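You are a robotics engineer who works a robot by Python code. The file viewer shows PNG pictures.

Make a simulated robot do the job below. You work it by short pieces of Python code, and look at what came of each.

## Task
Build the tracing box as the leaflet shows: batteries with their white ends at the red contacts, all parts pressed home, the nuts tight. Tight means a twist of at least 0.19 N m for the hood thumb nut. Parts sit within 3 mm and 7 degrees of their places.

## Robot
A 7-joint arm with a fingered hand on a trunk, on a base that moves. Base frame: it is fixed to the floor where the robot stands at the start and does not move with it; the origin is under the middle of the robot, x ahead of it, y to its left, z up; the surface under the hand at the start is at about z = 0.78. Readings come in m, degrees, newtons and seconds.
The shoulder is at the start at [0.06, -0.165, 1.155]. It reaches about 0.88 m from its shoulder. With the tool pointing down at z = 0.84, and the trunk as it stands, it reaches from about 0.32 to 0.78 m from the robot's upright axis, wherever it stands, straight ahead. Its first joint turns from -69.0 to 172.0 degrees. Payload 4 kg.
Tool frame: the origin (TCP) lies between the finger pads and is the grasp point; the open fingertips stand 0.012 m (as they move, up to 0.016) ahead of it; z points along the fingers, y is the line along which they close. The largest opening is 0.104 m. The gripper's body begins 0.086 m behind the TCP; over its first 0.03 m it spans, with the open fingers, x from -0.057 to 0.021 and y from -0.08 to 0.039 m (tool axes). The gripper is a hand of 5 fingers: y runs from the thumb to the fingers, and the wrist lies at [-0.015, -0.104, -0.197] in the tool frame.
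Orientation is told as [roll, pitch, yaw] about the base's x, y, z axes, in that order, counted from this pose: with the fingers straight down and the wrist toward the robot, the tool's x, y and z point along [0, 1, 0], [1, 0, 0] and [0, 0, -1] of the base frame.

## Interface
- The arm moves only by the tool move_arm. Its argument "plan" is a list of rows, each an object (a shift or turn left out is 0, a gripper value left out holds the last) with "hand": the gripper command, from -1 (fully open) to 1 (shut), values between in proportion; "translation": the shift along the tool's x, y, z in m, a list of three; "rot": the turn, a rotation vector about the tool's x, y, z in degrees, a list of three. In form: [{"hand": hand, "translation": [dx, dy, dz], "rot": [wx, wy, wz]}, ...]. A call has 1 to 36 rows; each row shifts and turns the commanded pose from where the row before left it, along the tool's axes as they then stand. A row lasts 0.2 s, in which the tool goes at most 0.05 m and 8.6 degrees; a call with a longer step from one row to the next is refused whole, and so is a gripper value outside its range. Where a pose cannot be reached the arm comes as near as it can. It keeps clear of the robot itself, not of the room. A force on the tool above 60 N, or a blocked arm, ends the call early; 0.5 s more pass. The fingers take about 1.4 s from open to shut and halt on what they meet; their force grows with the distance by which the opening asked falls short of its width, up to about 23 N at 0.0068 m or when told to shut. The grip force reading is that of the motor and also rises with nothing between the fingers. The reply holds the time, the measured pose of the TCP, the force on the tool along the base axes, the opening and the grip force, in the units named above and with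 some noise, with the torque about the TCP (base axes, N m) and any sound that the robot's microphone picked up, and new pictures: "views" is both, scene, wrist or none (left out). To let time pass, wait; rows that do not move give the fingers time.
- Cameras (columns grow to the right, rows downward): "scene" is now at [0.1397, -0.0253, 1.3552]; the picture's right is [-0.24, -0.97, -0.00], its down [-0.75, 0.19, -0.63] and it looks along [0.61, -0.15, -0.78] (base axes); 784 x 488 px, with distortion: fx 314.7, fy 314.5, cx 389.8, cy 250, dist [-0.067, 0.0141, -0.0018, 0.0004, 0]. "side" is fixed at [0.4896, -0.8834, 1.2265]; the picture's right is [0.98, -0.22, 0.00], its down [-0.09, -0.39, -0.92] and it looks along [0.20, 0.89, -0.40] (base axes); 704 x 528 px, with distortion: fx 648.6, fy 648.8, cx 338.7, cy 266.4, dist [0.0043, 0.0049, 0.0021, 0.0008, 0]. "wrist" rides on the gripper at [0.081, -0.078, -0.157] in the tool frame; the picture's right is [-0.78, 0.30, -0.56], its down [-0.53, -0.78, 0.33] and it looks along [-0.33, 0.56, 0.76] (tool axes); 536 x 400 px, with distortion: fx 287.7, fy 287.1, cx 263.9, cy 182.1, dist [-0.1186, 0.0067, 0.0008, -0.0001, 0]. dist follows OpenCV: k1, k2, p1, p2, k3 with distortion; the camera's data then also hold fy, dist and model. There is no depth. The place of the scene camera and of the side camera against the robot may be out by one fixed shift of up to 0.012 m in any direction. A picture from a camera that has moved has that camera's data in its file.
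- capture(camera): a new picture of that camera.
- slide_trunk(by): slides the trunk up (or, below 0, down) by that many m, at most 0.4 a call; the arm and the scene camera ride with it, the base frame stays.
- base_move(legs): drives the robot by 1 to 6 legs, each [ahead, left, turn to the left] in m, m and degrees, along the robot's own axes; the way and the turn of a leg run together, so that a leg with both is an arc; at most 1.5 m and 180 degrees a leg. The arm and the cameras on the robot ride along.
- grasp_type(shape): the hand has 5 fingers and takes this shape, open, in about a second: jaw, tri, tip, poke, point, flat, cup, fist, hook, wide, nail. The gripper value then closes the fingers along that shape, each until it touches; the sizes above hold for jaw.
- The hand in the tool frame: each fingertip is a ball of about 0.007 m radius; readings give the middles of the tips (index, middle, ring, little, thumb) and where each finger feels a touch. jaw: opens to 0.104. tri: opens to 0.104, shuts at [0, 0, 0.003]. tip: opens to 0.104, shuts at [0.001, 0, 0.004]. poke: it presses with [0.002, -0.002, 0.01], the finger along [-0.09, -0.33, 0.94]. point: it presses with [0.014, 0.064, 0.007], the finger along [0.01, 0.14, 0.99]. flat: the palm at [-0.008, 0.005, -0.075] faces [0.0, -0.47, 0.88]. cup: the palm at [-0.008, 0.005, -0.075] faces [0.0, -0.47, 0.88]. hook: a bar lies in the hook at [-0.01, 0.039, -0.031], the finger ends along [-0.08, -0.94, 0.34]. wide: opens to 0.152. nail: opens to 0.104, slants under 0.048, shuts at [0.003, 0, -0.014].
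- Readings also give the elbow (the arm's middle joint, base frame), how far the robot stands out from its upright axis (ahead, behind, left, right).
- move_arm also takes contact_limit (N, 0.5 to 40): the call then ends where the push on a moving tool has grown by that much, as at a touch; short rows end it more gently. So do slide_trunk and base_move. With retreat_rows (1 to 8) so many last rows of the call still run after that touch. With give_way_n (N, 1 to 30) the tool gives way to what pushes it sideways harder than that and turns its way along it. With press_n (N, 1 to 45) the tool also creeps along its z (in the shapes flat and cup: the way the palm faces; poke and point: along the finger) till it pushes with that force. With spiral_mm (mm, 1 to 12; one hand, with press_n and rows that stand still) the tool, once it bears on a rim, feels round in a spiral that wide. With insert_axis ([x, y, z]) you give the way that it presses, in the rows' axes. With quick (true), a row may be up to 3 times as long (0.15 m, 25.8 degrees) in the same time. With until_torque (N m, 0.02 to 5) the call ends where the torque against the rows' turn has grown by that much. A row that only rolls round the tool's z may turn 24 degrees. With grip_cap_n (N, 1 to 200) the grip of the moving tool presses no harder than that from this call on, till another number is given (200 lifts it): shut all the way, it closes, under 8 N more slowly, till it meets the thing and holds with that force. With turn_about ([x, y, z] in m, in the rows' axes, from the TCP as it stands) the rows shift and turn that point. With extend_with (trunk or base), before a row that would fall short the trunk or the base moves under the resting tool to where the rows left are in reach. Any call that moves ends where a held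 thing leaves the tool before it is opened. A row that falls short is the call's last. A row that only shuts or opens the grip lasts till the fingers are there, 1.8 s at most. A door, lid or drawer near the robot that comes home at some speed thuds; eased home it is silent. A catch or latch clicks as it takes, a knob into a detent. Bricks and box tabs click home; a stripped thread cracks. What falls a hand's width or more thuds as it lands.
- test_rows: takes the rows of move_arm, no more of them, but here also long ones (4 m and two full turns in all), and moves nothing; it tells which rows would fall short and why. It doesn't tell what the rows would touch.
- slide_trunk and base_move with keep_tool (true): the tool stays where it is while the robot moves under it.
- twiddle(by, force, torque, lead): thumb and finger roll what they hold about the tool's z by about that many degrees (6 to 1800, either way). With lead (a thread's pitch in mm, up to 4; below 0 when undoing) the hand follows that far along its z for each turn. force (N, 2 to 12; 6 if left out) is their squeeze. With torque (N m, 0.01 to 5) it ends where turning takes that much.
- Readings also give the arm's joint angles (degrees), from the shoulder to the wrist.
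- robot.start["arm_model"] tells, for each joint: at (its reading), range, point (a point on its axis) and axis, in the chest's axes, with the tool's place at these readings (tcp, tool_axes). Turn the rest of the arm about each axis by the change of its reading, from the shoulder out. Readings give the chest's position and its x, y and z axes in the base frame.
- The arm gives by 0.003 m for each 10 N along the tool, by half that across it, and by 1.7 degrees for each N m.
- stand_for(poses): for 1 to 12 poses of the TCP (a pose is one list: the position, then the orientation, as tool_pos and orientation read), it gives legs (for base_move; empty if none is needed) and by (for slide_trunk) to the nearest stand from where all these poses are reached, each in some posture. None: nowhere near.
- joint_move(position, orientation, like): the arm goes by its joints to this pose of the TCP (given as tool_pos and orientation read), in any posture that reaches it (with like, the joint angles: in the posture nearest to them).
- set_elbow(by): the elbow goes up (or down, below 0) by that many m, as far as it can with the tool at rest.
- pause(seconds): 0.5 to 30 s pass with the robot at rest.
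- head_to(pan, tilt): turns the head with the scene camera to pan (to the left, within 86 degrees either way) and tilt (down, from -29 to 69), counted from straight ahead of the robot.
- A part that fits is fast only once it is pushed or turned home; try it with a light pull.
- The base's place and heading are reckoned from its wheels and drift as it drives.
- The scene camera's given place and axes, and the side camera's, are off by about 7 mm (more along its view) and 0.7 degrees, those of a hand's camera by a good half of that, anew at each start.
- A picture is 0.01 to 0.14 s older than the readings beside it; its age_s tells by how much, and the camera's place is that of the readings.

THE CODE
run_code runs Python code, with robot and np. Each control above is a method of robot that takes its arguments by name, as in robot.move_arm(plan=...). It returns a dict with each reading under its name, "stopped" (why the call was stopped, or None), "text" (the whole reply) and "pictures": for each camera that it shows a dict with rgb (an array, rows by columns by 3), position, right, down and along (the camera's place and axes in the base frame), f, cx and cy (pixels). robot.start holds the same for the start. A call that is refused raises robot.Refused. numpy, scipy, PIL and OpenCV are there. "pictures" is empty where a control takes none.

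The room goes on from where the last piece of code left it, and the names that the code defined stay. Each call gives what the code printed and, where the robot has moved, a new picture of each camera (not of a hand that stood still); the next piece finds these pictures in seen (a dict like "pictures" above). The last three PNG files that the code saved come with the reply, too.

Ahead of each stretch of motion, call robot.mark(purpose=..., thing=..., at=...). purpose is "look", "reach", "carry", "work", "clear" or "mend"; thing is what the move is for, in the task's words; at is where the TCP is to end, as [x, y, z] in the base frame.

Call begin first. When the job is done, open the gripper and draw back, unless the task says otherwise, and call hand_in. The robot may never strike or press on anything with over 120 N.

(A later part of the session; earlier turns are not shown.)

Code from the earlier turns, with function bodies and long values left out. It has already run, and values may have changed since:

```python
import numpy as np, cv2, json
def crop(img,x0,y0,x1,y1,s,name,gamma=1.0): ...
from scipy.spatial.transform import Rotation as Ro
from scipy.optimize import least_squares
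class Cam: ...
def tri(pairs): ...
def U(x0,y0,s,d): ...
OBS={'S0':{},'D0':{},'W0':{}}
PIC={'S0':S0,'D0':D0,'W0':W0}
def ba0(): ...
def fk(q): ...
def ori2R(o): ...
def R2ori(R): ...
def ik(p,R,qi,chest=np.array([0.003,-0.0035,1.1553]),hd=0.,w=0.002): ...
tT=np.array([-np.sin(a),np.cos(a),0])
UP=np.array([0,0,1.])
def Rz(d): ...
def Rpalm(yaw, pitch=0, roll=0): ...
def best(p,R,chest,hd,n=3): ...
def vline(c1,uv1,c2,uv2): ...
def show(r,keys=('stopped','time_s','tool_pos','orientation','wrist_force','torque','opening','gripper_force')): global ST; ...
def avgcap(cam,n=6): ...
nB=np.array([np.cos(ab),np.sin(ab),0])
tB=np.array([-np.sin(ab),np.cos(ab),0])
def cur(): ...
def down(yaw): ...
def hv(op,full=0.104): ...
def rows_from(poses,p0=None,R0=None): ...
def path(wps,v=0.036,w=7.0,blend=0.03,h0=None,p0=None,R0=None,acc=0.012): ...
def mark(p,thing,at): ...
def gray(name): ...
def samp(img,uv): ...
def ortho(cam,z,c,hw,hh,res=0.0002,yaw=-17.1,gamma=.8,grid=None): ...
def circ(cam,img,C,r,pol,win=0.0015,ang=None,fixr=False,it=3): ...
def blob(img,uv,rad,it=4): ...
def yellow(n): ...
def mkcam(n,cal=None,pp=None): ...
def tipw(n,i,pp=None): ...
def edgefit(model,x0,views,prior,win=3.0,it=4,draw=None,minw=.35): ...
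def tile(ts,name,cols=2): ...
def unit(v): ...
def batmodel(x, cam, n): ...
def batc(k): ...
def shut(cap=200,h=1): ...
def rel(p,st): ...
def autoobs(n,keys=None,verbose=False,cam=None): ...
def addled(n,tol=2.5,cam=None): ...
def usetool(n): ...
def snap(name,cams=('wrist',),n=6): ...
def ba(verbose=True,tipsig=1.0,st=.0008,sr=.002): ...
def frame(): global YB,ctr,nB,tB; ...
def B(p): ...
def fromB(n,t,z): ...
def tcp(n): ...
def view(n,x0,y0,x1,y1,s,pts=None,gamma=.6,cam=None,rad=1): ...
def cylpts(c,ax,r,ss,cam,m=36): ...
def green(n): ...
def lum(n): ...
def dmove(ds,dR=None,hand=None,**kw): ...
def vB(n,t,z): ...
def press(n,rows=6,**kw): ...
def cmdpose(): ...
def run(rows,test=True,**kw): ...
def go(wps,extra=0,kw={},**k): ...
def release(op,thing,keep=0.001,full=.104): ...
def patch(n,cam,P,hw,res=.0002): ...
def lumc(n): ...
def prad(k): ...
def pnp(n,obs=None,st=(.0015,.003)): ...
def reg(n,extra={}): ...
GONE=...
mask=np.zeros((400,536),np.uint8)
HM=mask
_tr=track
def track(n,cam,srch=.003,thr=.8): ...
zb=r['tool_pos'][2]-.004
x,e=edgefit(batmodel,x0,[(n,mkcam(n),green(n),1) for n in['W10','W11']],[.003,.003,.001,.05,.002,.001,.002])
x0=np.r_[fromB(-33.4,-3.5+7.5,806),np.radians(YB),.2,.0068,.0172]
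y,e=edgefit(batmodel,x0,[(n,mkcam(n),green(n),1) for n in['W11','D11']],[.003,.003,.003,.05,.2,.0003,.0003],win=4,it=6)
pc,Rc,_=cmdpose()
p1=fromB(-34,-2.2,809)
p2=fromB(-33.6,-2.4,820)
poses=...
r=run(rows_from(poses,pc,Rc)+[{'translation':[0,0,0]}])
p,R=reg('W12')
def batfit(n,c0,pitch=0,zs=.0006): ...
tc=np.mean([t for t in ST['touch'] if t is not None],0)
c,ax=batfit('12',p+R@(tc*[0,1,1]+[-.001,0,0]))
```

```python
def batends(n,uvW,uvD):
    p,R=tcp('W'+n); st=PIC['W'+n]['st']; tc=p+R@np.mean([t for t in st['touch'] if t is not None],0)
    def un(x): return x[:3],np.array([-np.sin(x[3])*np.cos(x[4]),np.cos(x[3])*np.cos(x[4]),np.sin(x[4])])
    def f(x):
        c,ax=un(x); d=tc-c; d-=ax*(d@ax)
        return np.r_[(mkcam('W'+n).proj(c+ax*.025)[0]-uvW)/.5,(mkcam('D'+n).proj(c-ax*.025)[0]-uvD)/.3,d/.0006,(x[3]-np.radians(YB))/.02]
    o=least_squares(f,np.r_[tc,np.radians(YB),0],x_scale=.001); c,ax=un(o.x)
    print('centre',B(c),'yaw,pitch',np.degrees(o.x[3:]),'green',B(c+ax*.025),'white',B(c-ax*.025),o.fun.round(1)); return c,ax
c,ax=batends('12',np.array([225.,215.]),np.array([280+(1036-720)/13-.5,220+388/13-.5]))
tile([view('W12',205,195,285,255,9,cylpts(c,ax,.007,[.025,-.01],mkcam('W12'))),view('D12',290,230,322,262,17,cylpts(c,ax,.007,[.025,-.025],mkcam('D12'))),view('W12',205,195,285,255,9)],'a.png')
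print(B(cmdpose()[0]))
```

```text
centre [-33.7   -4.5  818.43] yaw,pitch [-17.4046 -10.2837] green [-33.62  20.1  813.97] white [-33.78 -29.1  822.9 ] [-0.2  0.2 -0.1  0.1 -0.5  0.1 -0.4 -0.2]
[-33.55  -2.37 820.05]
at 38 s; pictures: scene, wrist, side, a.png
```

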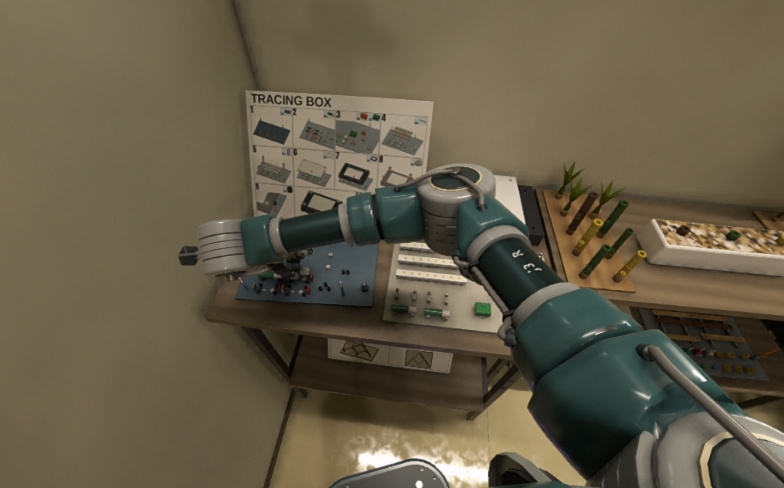

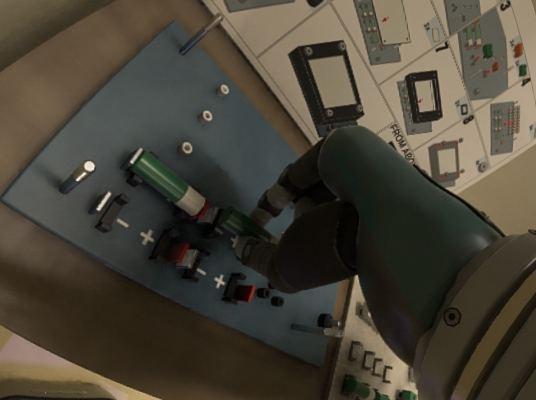

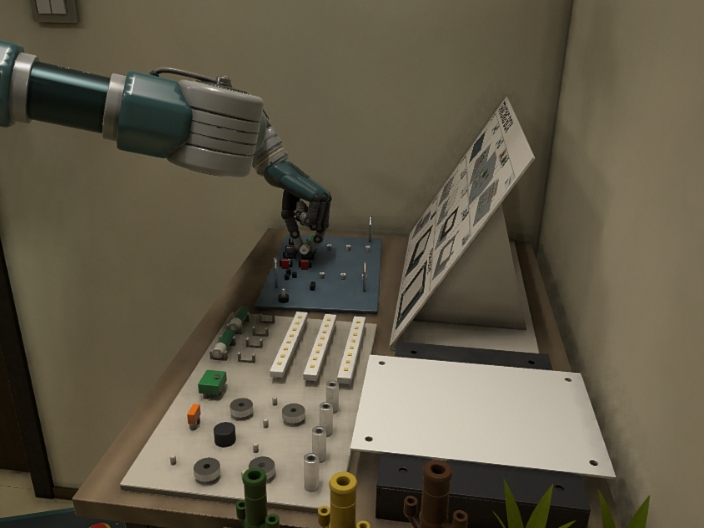

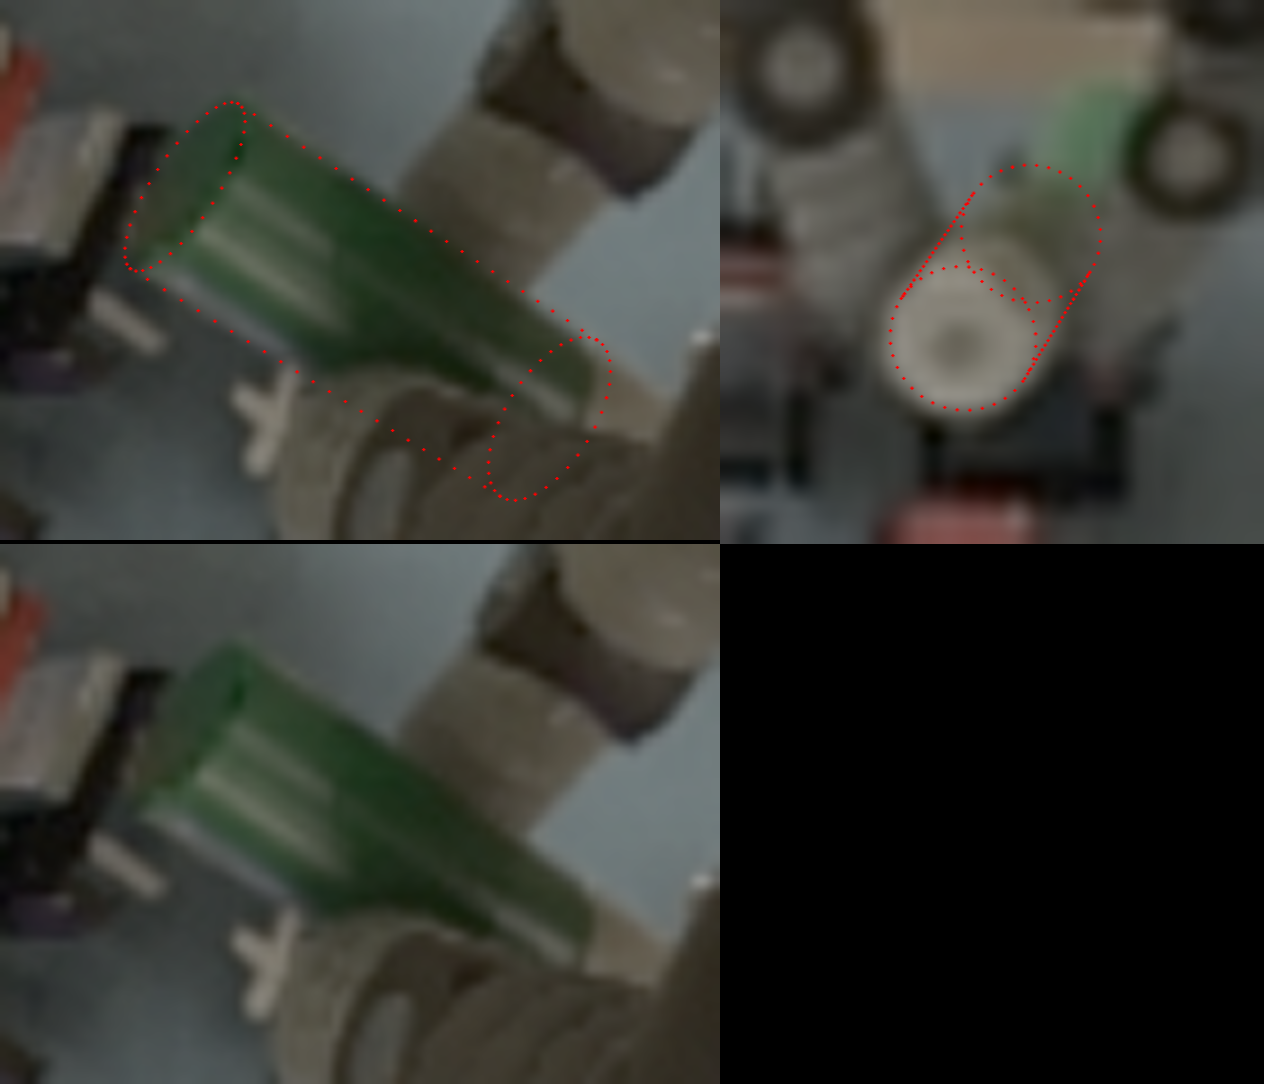

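```python
pc,Rc,_=cmdpose(); p,R=tcp('W12'); cin=R.T@(c-p)
piv=pc+Rc@cin; poses=[]
for w in(.25,.7,1):
    Rn=Ro.from_rotvec(nB*np.radians(10.3*w)).as_matrix()@Rc; poses.append((piv+vB(.5,0,-3)*w-Rn@cin,Rn,None))
r=run(rows_from(poses,pc,Rc)+[{'translation':[0,0,0]}]); ain=R.T@ax
snap('13',('wrist','side')); p,R=reg('W13'); c=p+R@cin; ax=R@ain; print(B(c),ax@UP)
tile([view('W13',205,195,285,255,9,cylpts(c,ax,.007,[.025,-.009],mkcam('W13'))),view('D13',290,230,322,262,17,cylpts(c,ax,.007,[.025,-.025],mkcam('D13'))),view('W13',205,195,285,255,9),view('D13',290,230,322,262,17)],'a.png')
```

```text
stopped=None | time_s=38.6 | tool_pos=[0.6471, 0.1123, 0.818] | orientation=[-2.4, 0.0, -17.3] | wrist_force=[-0.6, 0.0, -1.2] | torque=[0.04, 0.0, 0.01] | opening=0.0075 | gripper_force=23.4
    touch : [[0.0025, 0.0071, 0.0038], None, None, None, [0.0025, -0.0073, 0.0028]]
    joints allow a turn about the tool's z of : [150.0, -80.0]
    B [-32.99  -3.43 818.  ] q [74.4, 10.9, -95.8, 93.9, -141.8, 93.2, -77.4] elbow [0.4929, -0.1775, 1.0641]
W13 used ['sL2', 'sL3', 'tFL', 'mFL', 'pFL', 'mFR', 'pFR', 'mBR', 'g3'] +led 0 bad [] res 0.09 pp [-0.3 -0.2  0.2 -4.6  0.6 -0. ] tcpB [-33.24  -3.69 818.21] [ -2.66  -0.04 -17.3 ]
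[-32.93  -4.36 815.26] 0.0035730959236649
at 39 s; pictures: scene, wrist, side, a.png
```

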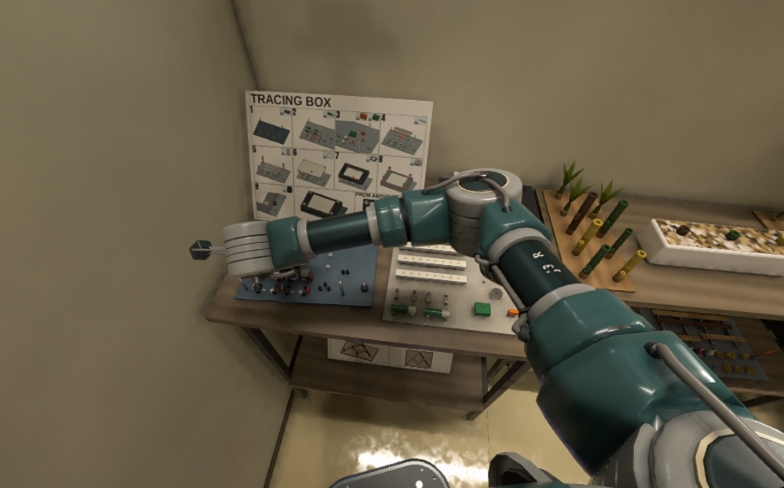

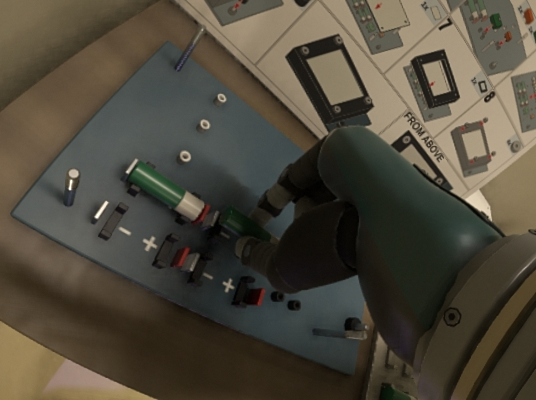

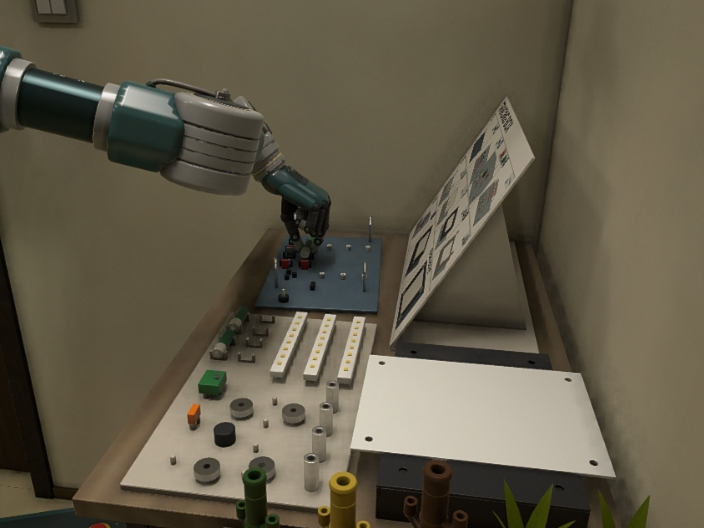

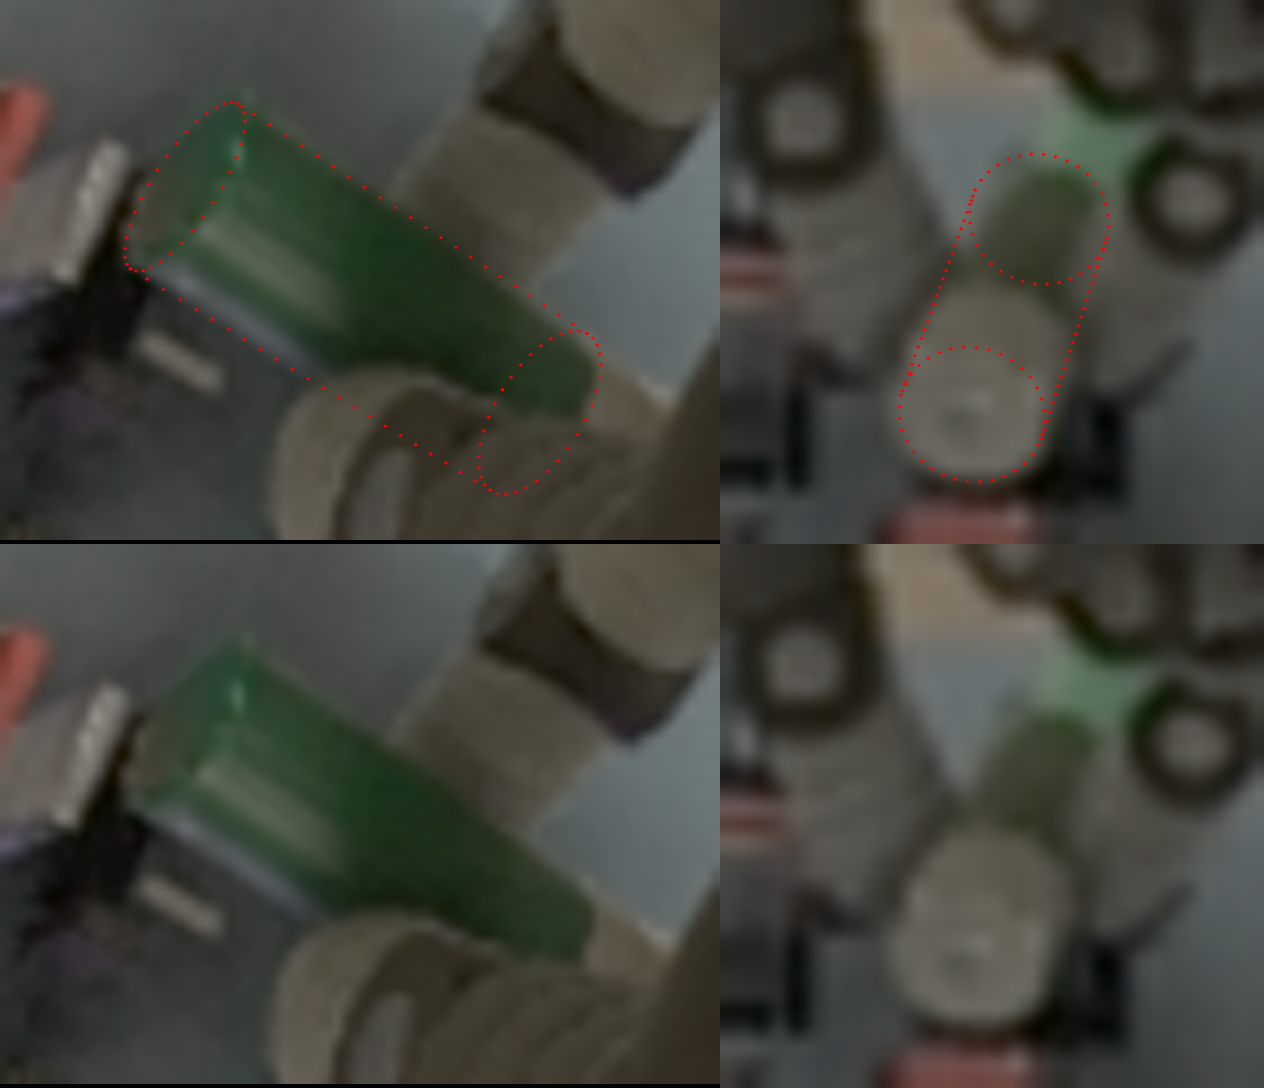

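```python
mark('carry','second battery',fromB(-33.2,-3.8,806))
r=dmove([vB(-.2,-.2,-3)]+[vB(0,0,-2)]*6,contact_limit=3)
snap('14',('wrist','side')); p,R=reg('W14'); c=p+R@cin; ax=R@ain; print(B(c),ax@UP)
tile([view('W14',205,195,285,255,9,cylpts(c,ax,.007,[.025,-.009],mkcam('W14'))),view('D14',290,236,322,268,17,cylpts(c,ax,.007,[.025,-.025],mkcam('D14')))],'a.png')
```

```text
stopped=stopped in row 7: the force on the tool changed by as much as was asked; the commanded pose now lies on the row's line, as far along as the tool got | time_s=40.4 | tool_pos=[0.647, 0.1134, 0.8082] | orientation=[-2.5, 0.0, -17.2] | wrist_force=[0.7, 0.8, -0.9] | torque=[-0.04, 0.01, 0.02] | opening=0.0075 | gripper_force=23.4
    touch : [[0.0014, 0.0067, 0.0039], None, None, None, [0.0017, -0.0064, 0.0032]]
    joints allow a turn about the tool's z of : [130.0, -80.0]
    stopped in row 7 : the force on the tool changed by as much as was asked; the commanded pose now lies on the row's line, as far along as the tool got
    B [-33.41  -2.41 808.2 ] tips [0.0005, 0.0113, 0.0036] [0.0008, -0.0122, 0.0031]
W14 used ['sL2', 'sL3', 'tFL', 'mFL', 'pFL', 'mFR', 'pFR', 'g3'] +led 0 bad [] res 0.05 pp [-0.9 -0.9  0.  -2.6 -0.6 -0. ] tcpB [-33.97  -3.56 808.22] [ -2.63  -0.08 -17.2 ]
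[-33.66  -4.23 805.28] 0.00410083773333999
at 40 s; pictures: scene, wrist, side, a.png
```

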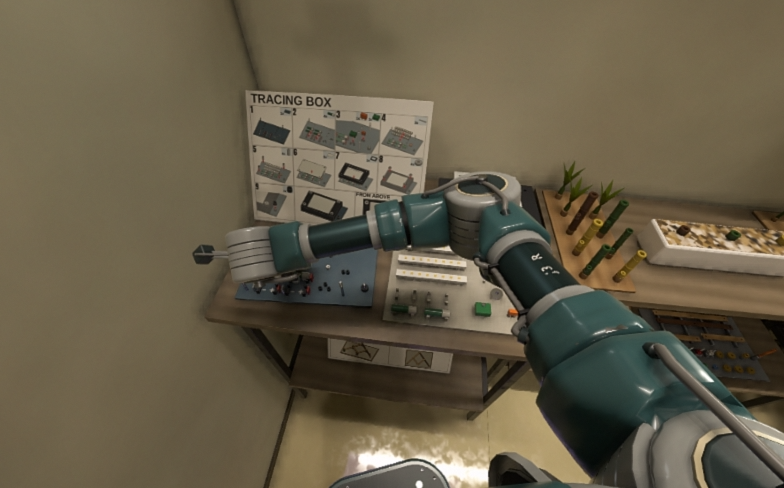

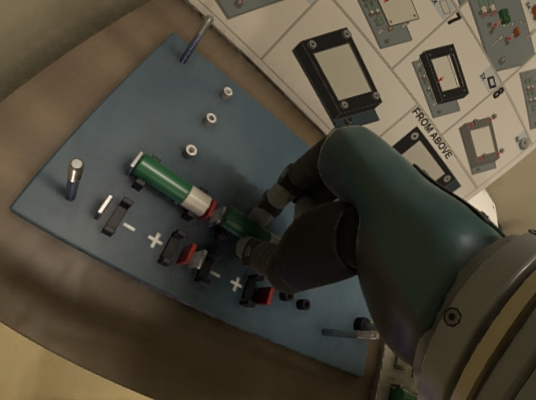

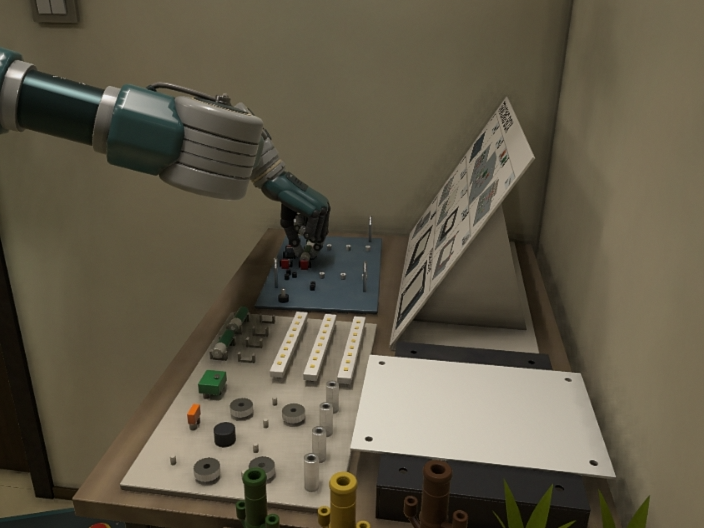

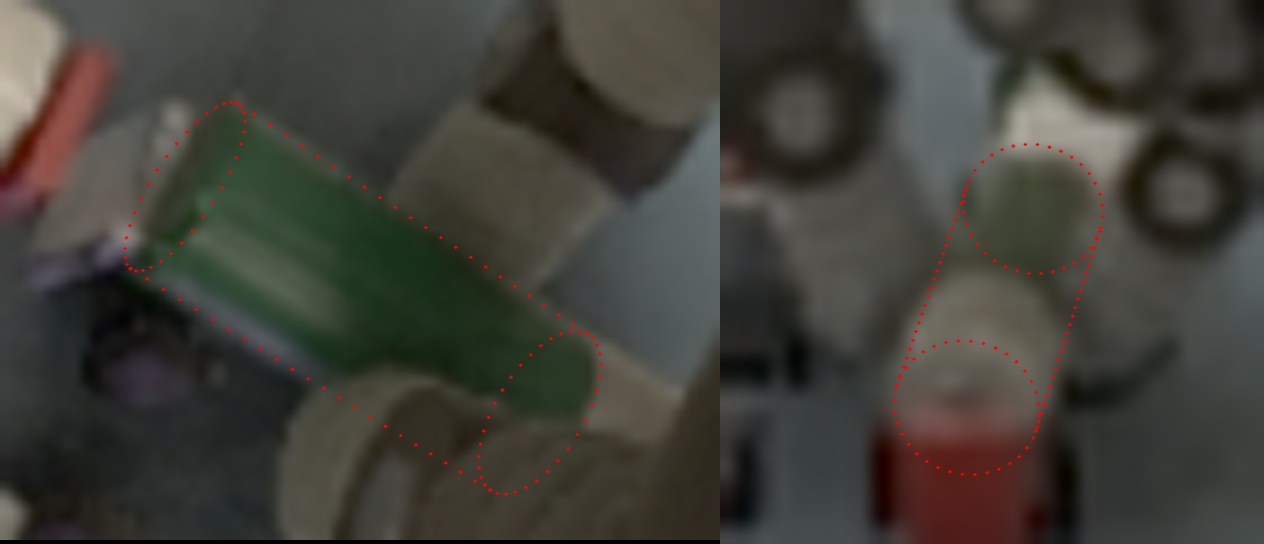

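```python
mark('work','second battery',fromB(-33.2,-3.8,803)); r=press(14,6)
if 'snap' in str(r.get('heard')):
    GONE|={'mBR','pBR'}
    release(.0195,'second battery')
    p,R=cur(); g=batc('FL'); g[2]=.8047
    mark('reach','third battery',g)
    r=go([(np.r_[p[:2],.878],down(YB)),(g+[0,0,.068],down(-21.3)),(g,down(-21.3))],extra=1); print(g)
    shut(); snap('15'); p9,R9=reg('W15'); cin=R9.T@(batc('FL')-p9); ain=R9.T@tT; print('in hand',cin*1e3)
    tile([view('W15',205,195,285,255,9,cylpts(batc('FL'),tT,.007,[.025,-.009],mkcam('W15')))],'a.png')
```

```text
stopped=None | time_s=42.0 | tool_pos=[0.6463, 0.1119, 0.8022] | orientation=[-2.1, -0.2, -17.2] | wrist_force=[-2.6, -1.0, 14.4] | torque=[0.01, 0.01, -0.04] | opening=0.0077 | gripper_force=23.1
    mean force : [-0.95, 0.58, 9.14]
    touch : [[0.0006, 0.0074, 0.0042], None, None, None, [0.0009, -0.0073, 0.003]]
    joints allow a turn about the tool's z of : [120.0, -80.0]
    heard : snap
    B [-33.64  -4.05 802.2 ] tips [0.0005, 0.0113, 0.0036] [0.0008, -0.0122, 0.0031]
stopped=None | time_s=43.6 | tool_pos=[0.6445, 0.1117, 0.8] | orientation=[-2.5, 0.0, -17.2] | wrist_force=[-0.5, -1.3, 0.6] | torque=[-0.01, 0.01, 0.02] | opening=0.0193 | gripper_force=0.1
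    joints allow a turn about the tool's z of : [120.0, -80.0]
    B [-35.3   -4.77 800.  ] q [73.3, 10.6, -97.1, 92.7, -142.9, 91.6, -76.8] elbow [0.4915, -0.1748, 1.0573]
    tips [0.0003, 0.0171, 0.0036] [0.0003, -0.018, 0.0027]
stopped=None | time_s=46.8 | tool_pos=[0.5178, -0.0819, 0.8048] | orientation=[0.1, 0.1, -21.2] | wrist_force=[1.0, 0.7, -0.5] | torque=[-0.01, -0.01, 0.0] | opening=0.0193 | gripper_force=0.1
    joints allow a turn about the tool's z of : [270.0, -80.0]
    B [ -98.97 -227.21  804.8 ] q [72.7, 47.6, -105.6, 134.0, -152.7, 93.7, -65.7] elbow [0.4006, -0.3709, 1.0739]
[ 0.5183 -0.0833  0.8047]
stopped=None | time_s=48.1 | tool_pos=[0.5181, -0.082, 0.8053] | orientation=[0.1, 0.0, -21.2] | wrist_force=[1.2, -1.3, 0.6] | torque=[0.02, -0.05, 0.0] | opening=0.008 | gripper_force=22.9
    mean force : [0.81, -0.52, 0.22]
    touch : [[0.0008, 0.0066, 0.0052], None, None, None, [-0.0004, -0.0076, 0.0034]]
    joints allow a turn about the tool's z of : [270.0, -80.0]
   tips [0.001, 0.0106, 0.0048] [0.0008, -0.0115, 0.0018]
W15 used ['dBL', 'dFL', 'dFR', 'sR1', 'shaft', 'tFR', 'f1', 'f2', 'g1', 'g2', 'g3'] +led 7 bad [] res 0.1 pp [-0.5  0.4  0.  -0.9 -0.6  2.2] tcpB [ -99.26 -226.94  805.3 ] [  0.07  -0.05 -21.08]
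in hand [-1.3584  1.2943  4.7448]
at 48 s; pictures: scene, wrist, side, a.png
```

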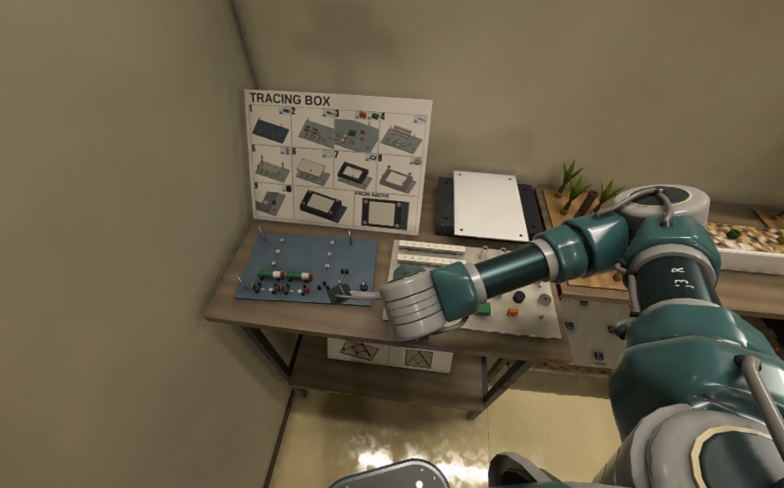

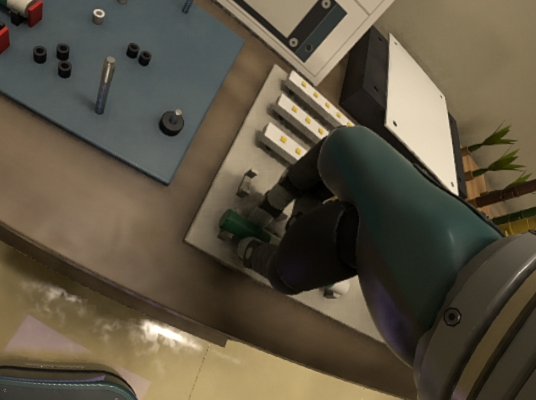

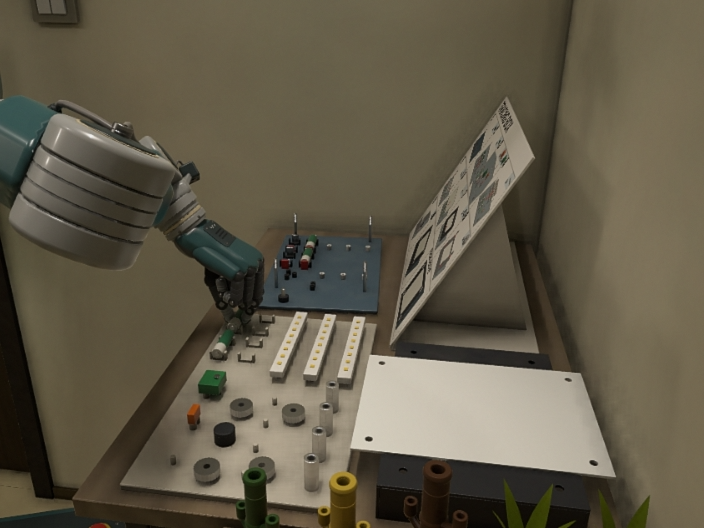

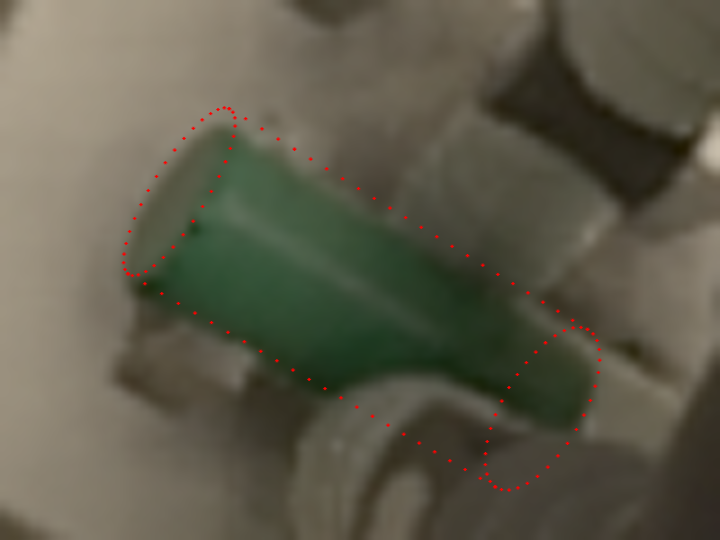

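```python
cin=np.array([-.0013,.0004,.005])
def carry_to(part_B,cin,yaw,thing,lift=.872,via=None,R=None,**k):
    R=down(yaw) if R is None else R; tg=fromB(*part_B)-R@cin; p,R0=cur(); mark('carry',thing,tg)
    return go([(np.r_[p[:2],lift],R0)]+(via or [])+[(np.r_[tg[:2],lift],R),(tg,R)],extra=1,**k)
carry_to((-65.2,57.3,815),cin,YB,'third battery')
snap('16',('wrist','side')); p,R=reg('W16'); c=p+R@cin; ax=R@ain; print(B(c),ax@UP,ax@nB)
tile([view('W16',205,195,285,255,9,cylpts(c,ax,.007,[.025,-.009],mkcam('W16'))),view('D16',277,220,309,252,17,cylpts(c,ax,.007,[.025,-.025],mkcam('D16'))),view('W16',205,195,285,255,9),view('D16',277,220,309,252,17)],'a.png')
```

```text
stopped=None | time_s=51.6 | tool_pos=[0.6335, 0.1811, 0.8203] | orientation=[0.1, -0.1, -17.4] | wrist_force=[0.7, 0.1, 0.3] | torque=[0.0, 0.01, -0.01] | opening=0.0073 | gripper_force=22.9
    touch : [[0.0012, 0.0064, 0.0044], None, None, None, [0.0005, -0.0067, 0.0026]]
    joints allow a turn about the tool's z of : [80.0, -80.0]
    B [-66.36  58.25 820.3 ] q [79.0, 0.5, -101.1, 87.8, -136.4, 90.7, -69.9] elbow [0.5018, -0.1155, 1.0808]
W16 used ['sL2', 'sL3', 'tFL', 'g3'] +led 0 bad [] res 0.07 pp [-0.3 -0.4  0.9 -2.3 -1.4  1.5] tcpB [-66.53  57.83 821.22] [ -0.    -0.22 -17.31]
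[-66.12  56.52 816.22] -0.001212726096084752 0.00015428361978709089
at 52 s; pictures: scene, wrist, side, a.png
```

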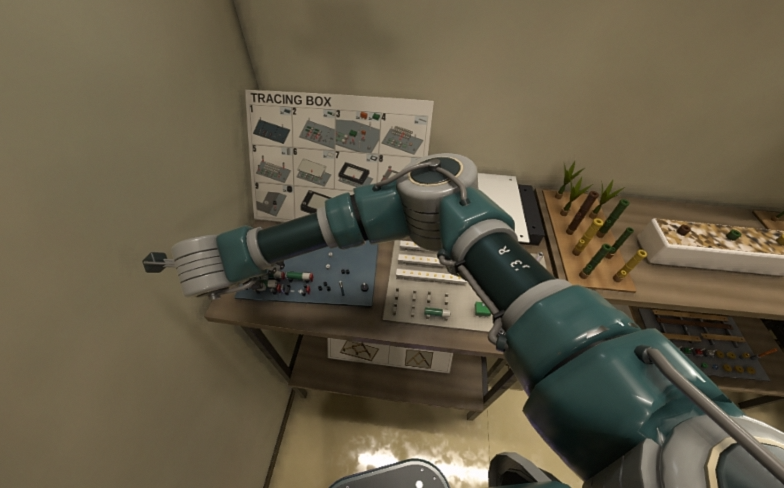

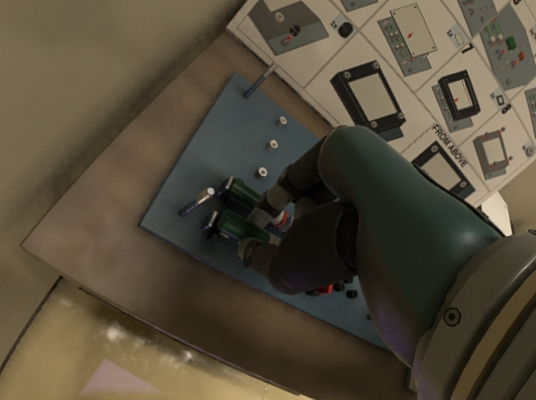

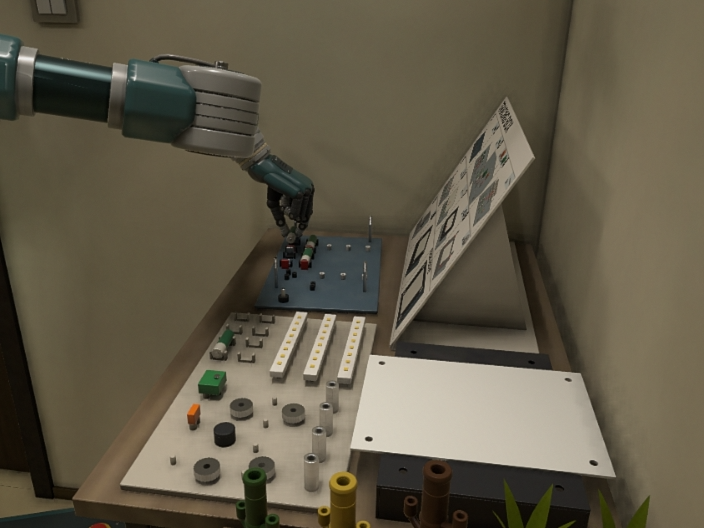

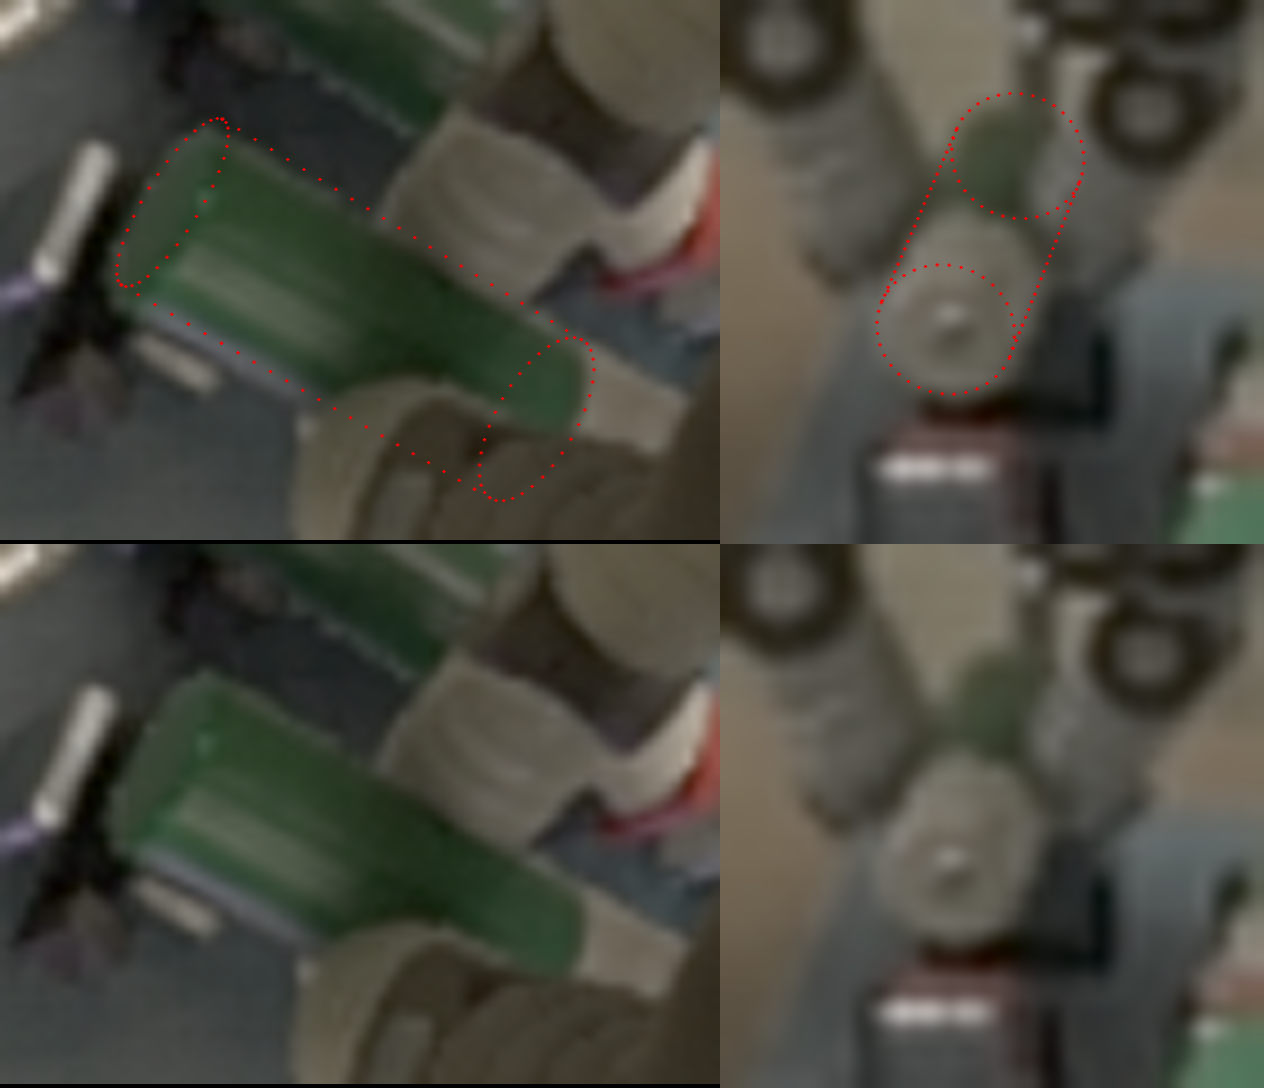

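```python
r=dmove([vB(1.1,.3,-3)]+[vB(0,0,-2)]*7,contact_limit=3)
snap('17',('wrist','side')); p,R=reg('W17'); c=p+R@cin; ax=R@ain; print(B(c),ax@UP)
tile([view('W17',205,195,285,255,9,cylpts(c,ax,.007,[.025,-.009],mkcam('W17'))),view('D17',277,226,309,258,17,cylpts(c,ax,.007,[.025,-.025],mkcam('D17')))],'a.png')
```

```text
stopped=stopped in row 7: the force on the tool changed by as much as was asked; the commanded pose now lies on the row's line, as far along as the tool got | time_s=53.5 | tool_pos=[0.6351, 0.1814, 0.8107] | orientation=[0.1, -0.1, -17.3] | wrist_force=[-0.5, 0.4, 1.8] | torque=[0.0, 0.04, 0.02] | opening=0.0078 | gripper_force=22.8
    touch : [[0.0007, 0.0072, 0.0038], None, None, None, [0.0009, -0.0073, 0.0035]]
    joints allow a turn about the tool's z of : [80.0, -80.0]
    stopped in row 7 : the force on the tool changed by as much as was asked; the commanded pose now lies on the row's line, as far along as the tool got
    B [-64.92  59.01 810.7 ] tips [0.0013, 0.0102, 0.0036] [0.0012, -0.0123, 0.0021]
W17 used ['sL2', 'sL3', 'tFL', 'g1'] +led 0 bad [] res 0.11 pp [-0.4 -0.1  0.1 -3.2 -2.  -0.4] tcpB [-65.27  58.77 810.76] [ -0.04  -0.26 -17.32]
[-64.85  57.47 805.76] -0.0018577685789234334
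at 54 s; pictures: scene, wrist, side, a.png
```

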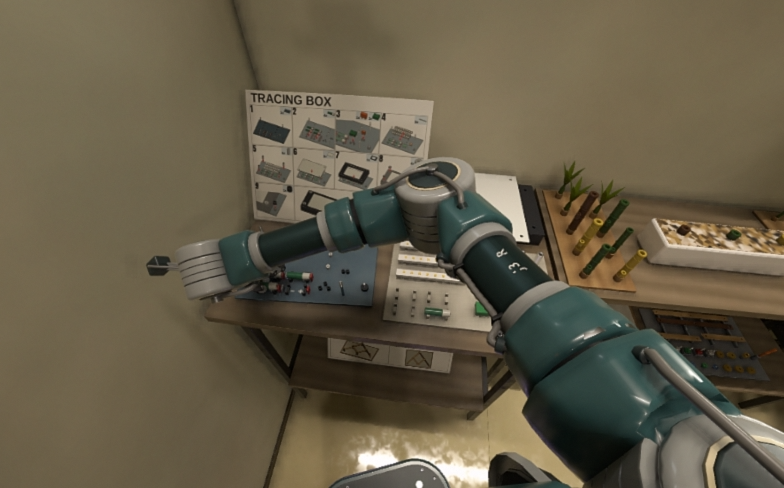

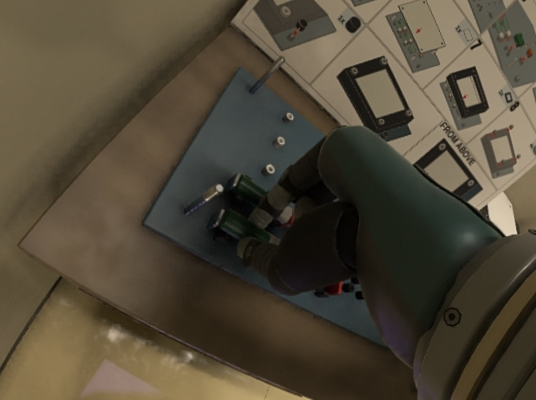

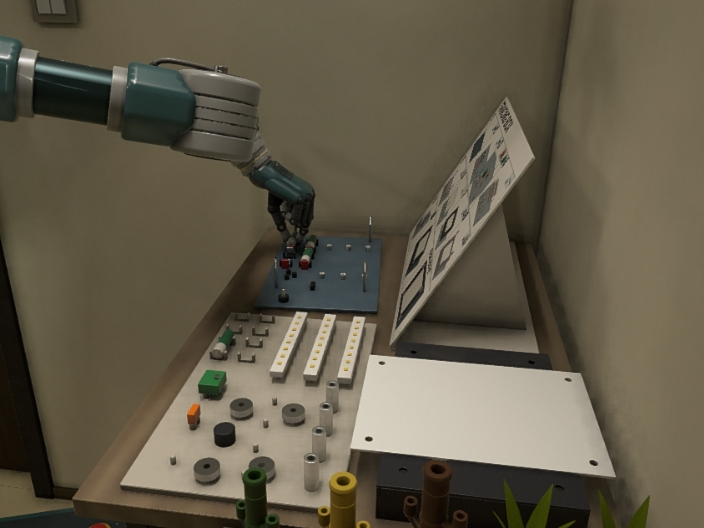

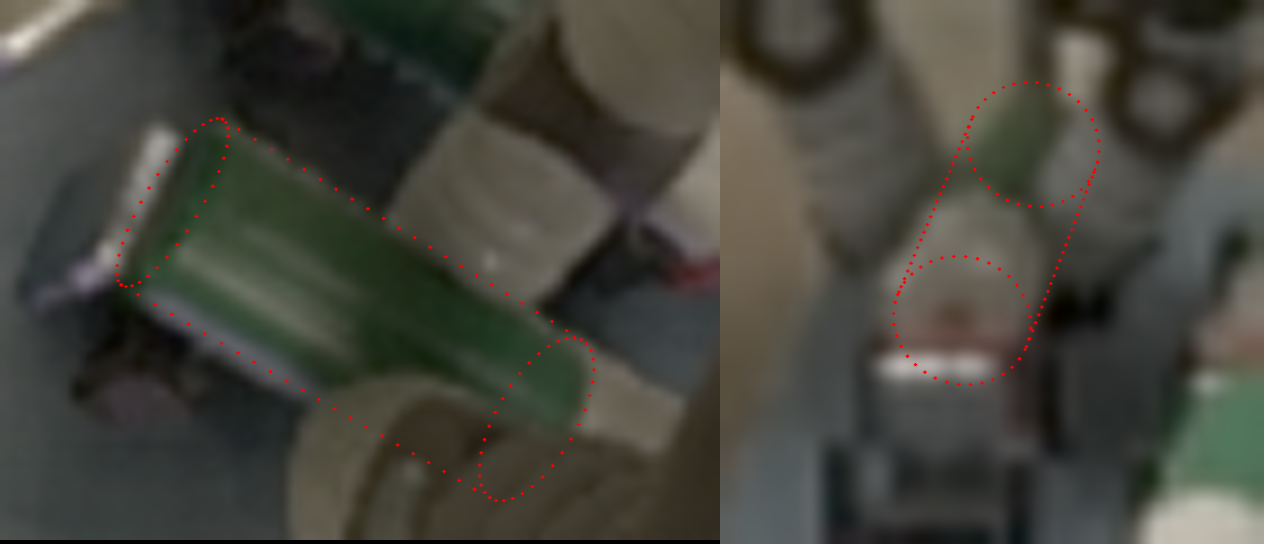

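```python
mark('work','third battery',fromB(-65.2,58.8,804)); r=press(14,6)
if 'snap' in str(r.get('heard')):
    GONE|={'mFL','pFL'}
    release(.0165,'third battery',keep=0)
    p,R=cur(); g=batc('FR'); g[2]=.8047
    mark('reach','fourth battery',g)
    r=go([(np.r_[p[:2],.882],down(YB),hv(.0165)),(g+[0,0,.072],down(-21.3),hv(.022)),(g,down(-21.3),hv(.022))],extra=1); print(g)
    shut(); snap('18'); p9,R9=reg('W18'); cin=R9.T@(batc('FR')-p9); ain=R9.T@tT; print('in hand',cin*1e3)
    tile([view('W18',205,195,285,255,9,cylpts(batc('FR'),tT,.007,[.025,-.009],mkcam('W18')))],'b.png')
    tc=np.mean([t for t in ST['touch'] if t is not None],0); cin[1]=tc[1]+.0005; cin[2]+=.0003
    carry_to((-65.2,-4.2,815),cin,YB,'fourth battery',lift=.878)
    snap('19',('wrist','side')); p,R=reg('W19'); c=p+R@cin; ax=R@ain; print(B(c),ax@UP,ax@nB)
    tile([view('W19',205,195,285,255,9,cylpts(c,ax,.007,[.025,-.009],mkcam('W19'))),view('D19',270,230,302,262,17,cylpts(c,ax,.007,[.025,-.025],mkcam('D19'))),view('W19',205,195,285,255,9),view('D19',270,230,302,262,17)],'a.png')
```

```text
stopped=None | time_s=54.9 | tool_pos=[0.6358, 0.1809, 0.8042] | orientation=[0.2, -0.5, -17.4] | wrist_force=[-1.6, -0.6, 12.1] | torque=[0.03, 0.0, 0.0] | opening=0.0079 | gripper_force=23.2
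    mean force : [-0.8, 0.3, 7.04]
    touch : [[0.0012, 0.0071, 0.0035], None, None, None, [0.0005, -0.0069, 0.0027]]
    joints allow a turn about the tool's z of : [70.0, -80.0]
    heard : snap
    B [-64.1   58.74 804.2 ] tips [0.0013, 0.0102, 0.0036] [0.0006, -0.0117, 0.0024]
stopped=None | time_s=56.3 | tool_pos=[0.6352, 0.1816, 0.8058] | orientation=[0.0, -0.1, -17.4] | wrist_force=[-0.4, -0.2, 0.4] | torque=[0.02, 0.03, 0.01] | opening=0.0194 | gripper_force=0.0
    joints allow a turn about the tool's z of : [80.0, -80.0]
    B [-64.88  59.24 805.8 ] q [77.9, 0.1, -102.3, 86.3, -137.3, 89.2, -69.5] elbow [0.5029, -0.1122, 1.079]
    tips [-0.0001, 0.0157, 0.0038] [-0.0001, -0.016, 0.003]
stopped=None | time_s=60.4 | tool_pos=[0.4931, -0.1444, 0.8049] | orientation=[0.0, 0.2, -21.3] | wrist_force=[0.2, 0.1, -0.2] | torque=[-0.02, -0.01, -0.02] | opening=0.0226 | gripper_force=0.1
    joints allow a turn about the tool's z of : [280.0, -70.0]
    B [-104.05 -294.22  804.9 ] q [76.0, 61.1, -112.3, 139.2, -157.1, 86.1, -68.2] elbow [0.3405, -0.4166, 1.104]
[ 0.4944 -0.1448  0.8047]
stopped=None | time_s=61.5 | tool_pos=[0.493, -0.1444, 0.8049] | orientation=[0.0, 0.2, -21.3] | wrist_force=[-1.6, 1.2, -0.5] | torque=[0.03, -0.02, -0.01] | opening=0.0122 | gripper_force=23.0
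    mean force : [-0.47, -0.01, 0.2]
    touch : [[0.0009, 0.0071, 0.0044], None, None, None, [-0.0002, -0.0073, 0.0042]]
    joints allow a turn about the tool's z of : [280.0, -70.0]
   tips [0.0004, 0.012, 0.0032] [-0.0003, -0.0115, 0.0031]
W18 used ['dBL', 'dFL', 'dFR', 'hFR', 'shaft'] +led 18 bad [] res 0.07 pp [ 1.1  0.5  0.8 -0.3  1.   2.8] tcpB [-103.22 -293.45  805.74] [ -0.03   0.25 -21.14]
in hand [-0.7541  0.6449  5.045 ]
stopped=None | time_s=62.6 | tool_pos=[0.4967, -0.1436, 0.8589] | orientation=[0.0, 0.2, -21.3] | wrist_force=[-0.4, -0.7, -0.8] | torque=[-0.02, 0.03, 0.01] | opening=0.0102 | gripper_force=23.3
    touch : [[0.0003, 0.007, 0.0042], None, None, None, [-0.0001, -0.0061, 0.0039]]
    out of reach, approached as far as the arm can : row 3 (row 3: joint 4 at its end (1 is at the shoulder); short by 0.006 m and 0.0 degrees)
    joints allow a turn about the tool's z of : [280.0, 0.0]
    B [-100.85 -292.39  858.9 ] q [82.3, 63.2, -107.1, 144.0, -147.3, 90.0, -71.9] elbow [0.3352, -0.4247, 1.1263]
W19 used ['dBL', 'dFL', 'hBL', 'sR1', 'shaft', 'tFR', 'f1', 'f2'] +led 21 bad [] res 0.04 pp [-1.3  1.   0.4 -0.3  1.5  2.6] tcpB [-102.35 -291.82  859.31] [ -0.05   0.27 -21.15]
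[-102.03 -292.6   853.97] -0.0002483266416349523 0.06594548500964828
at 63 s; pictures: scene, wrist, side, b.png, a.png
```

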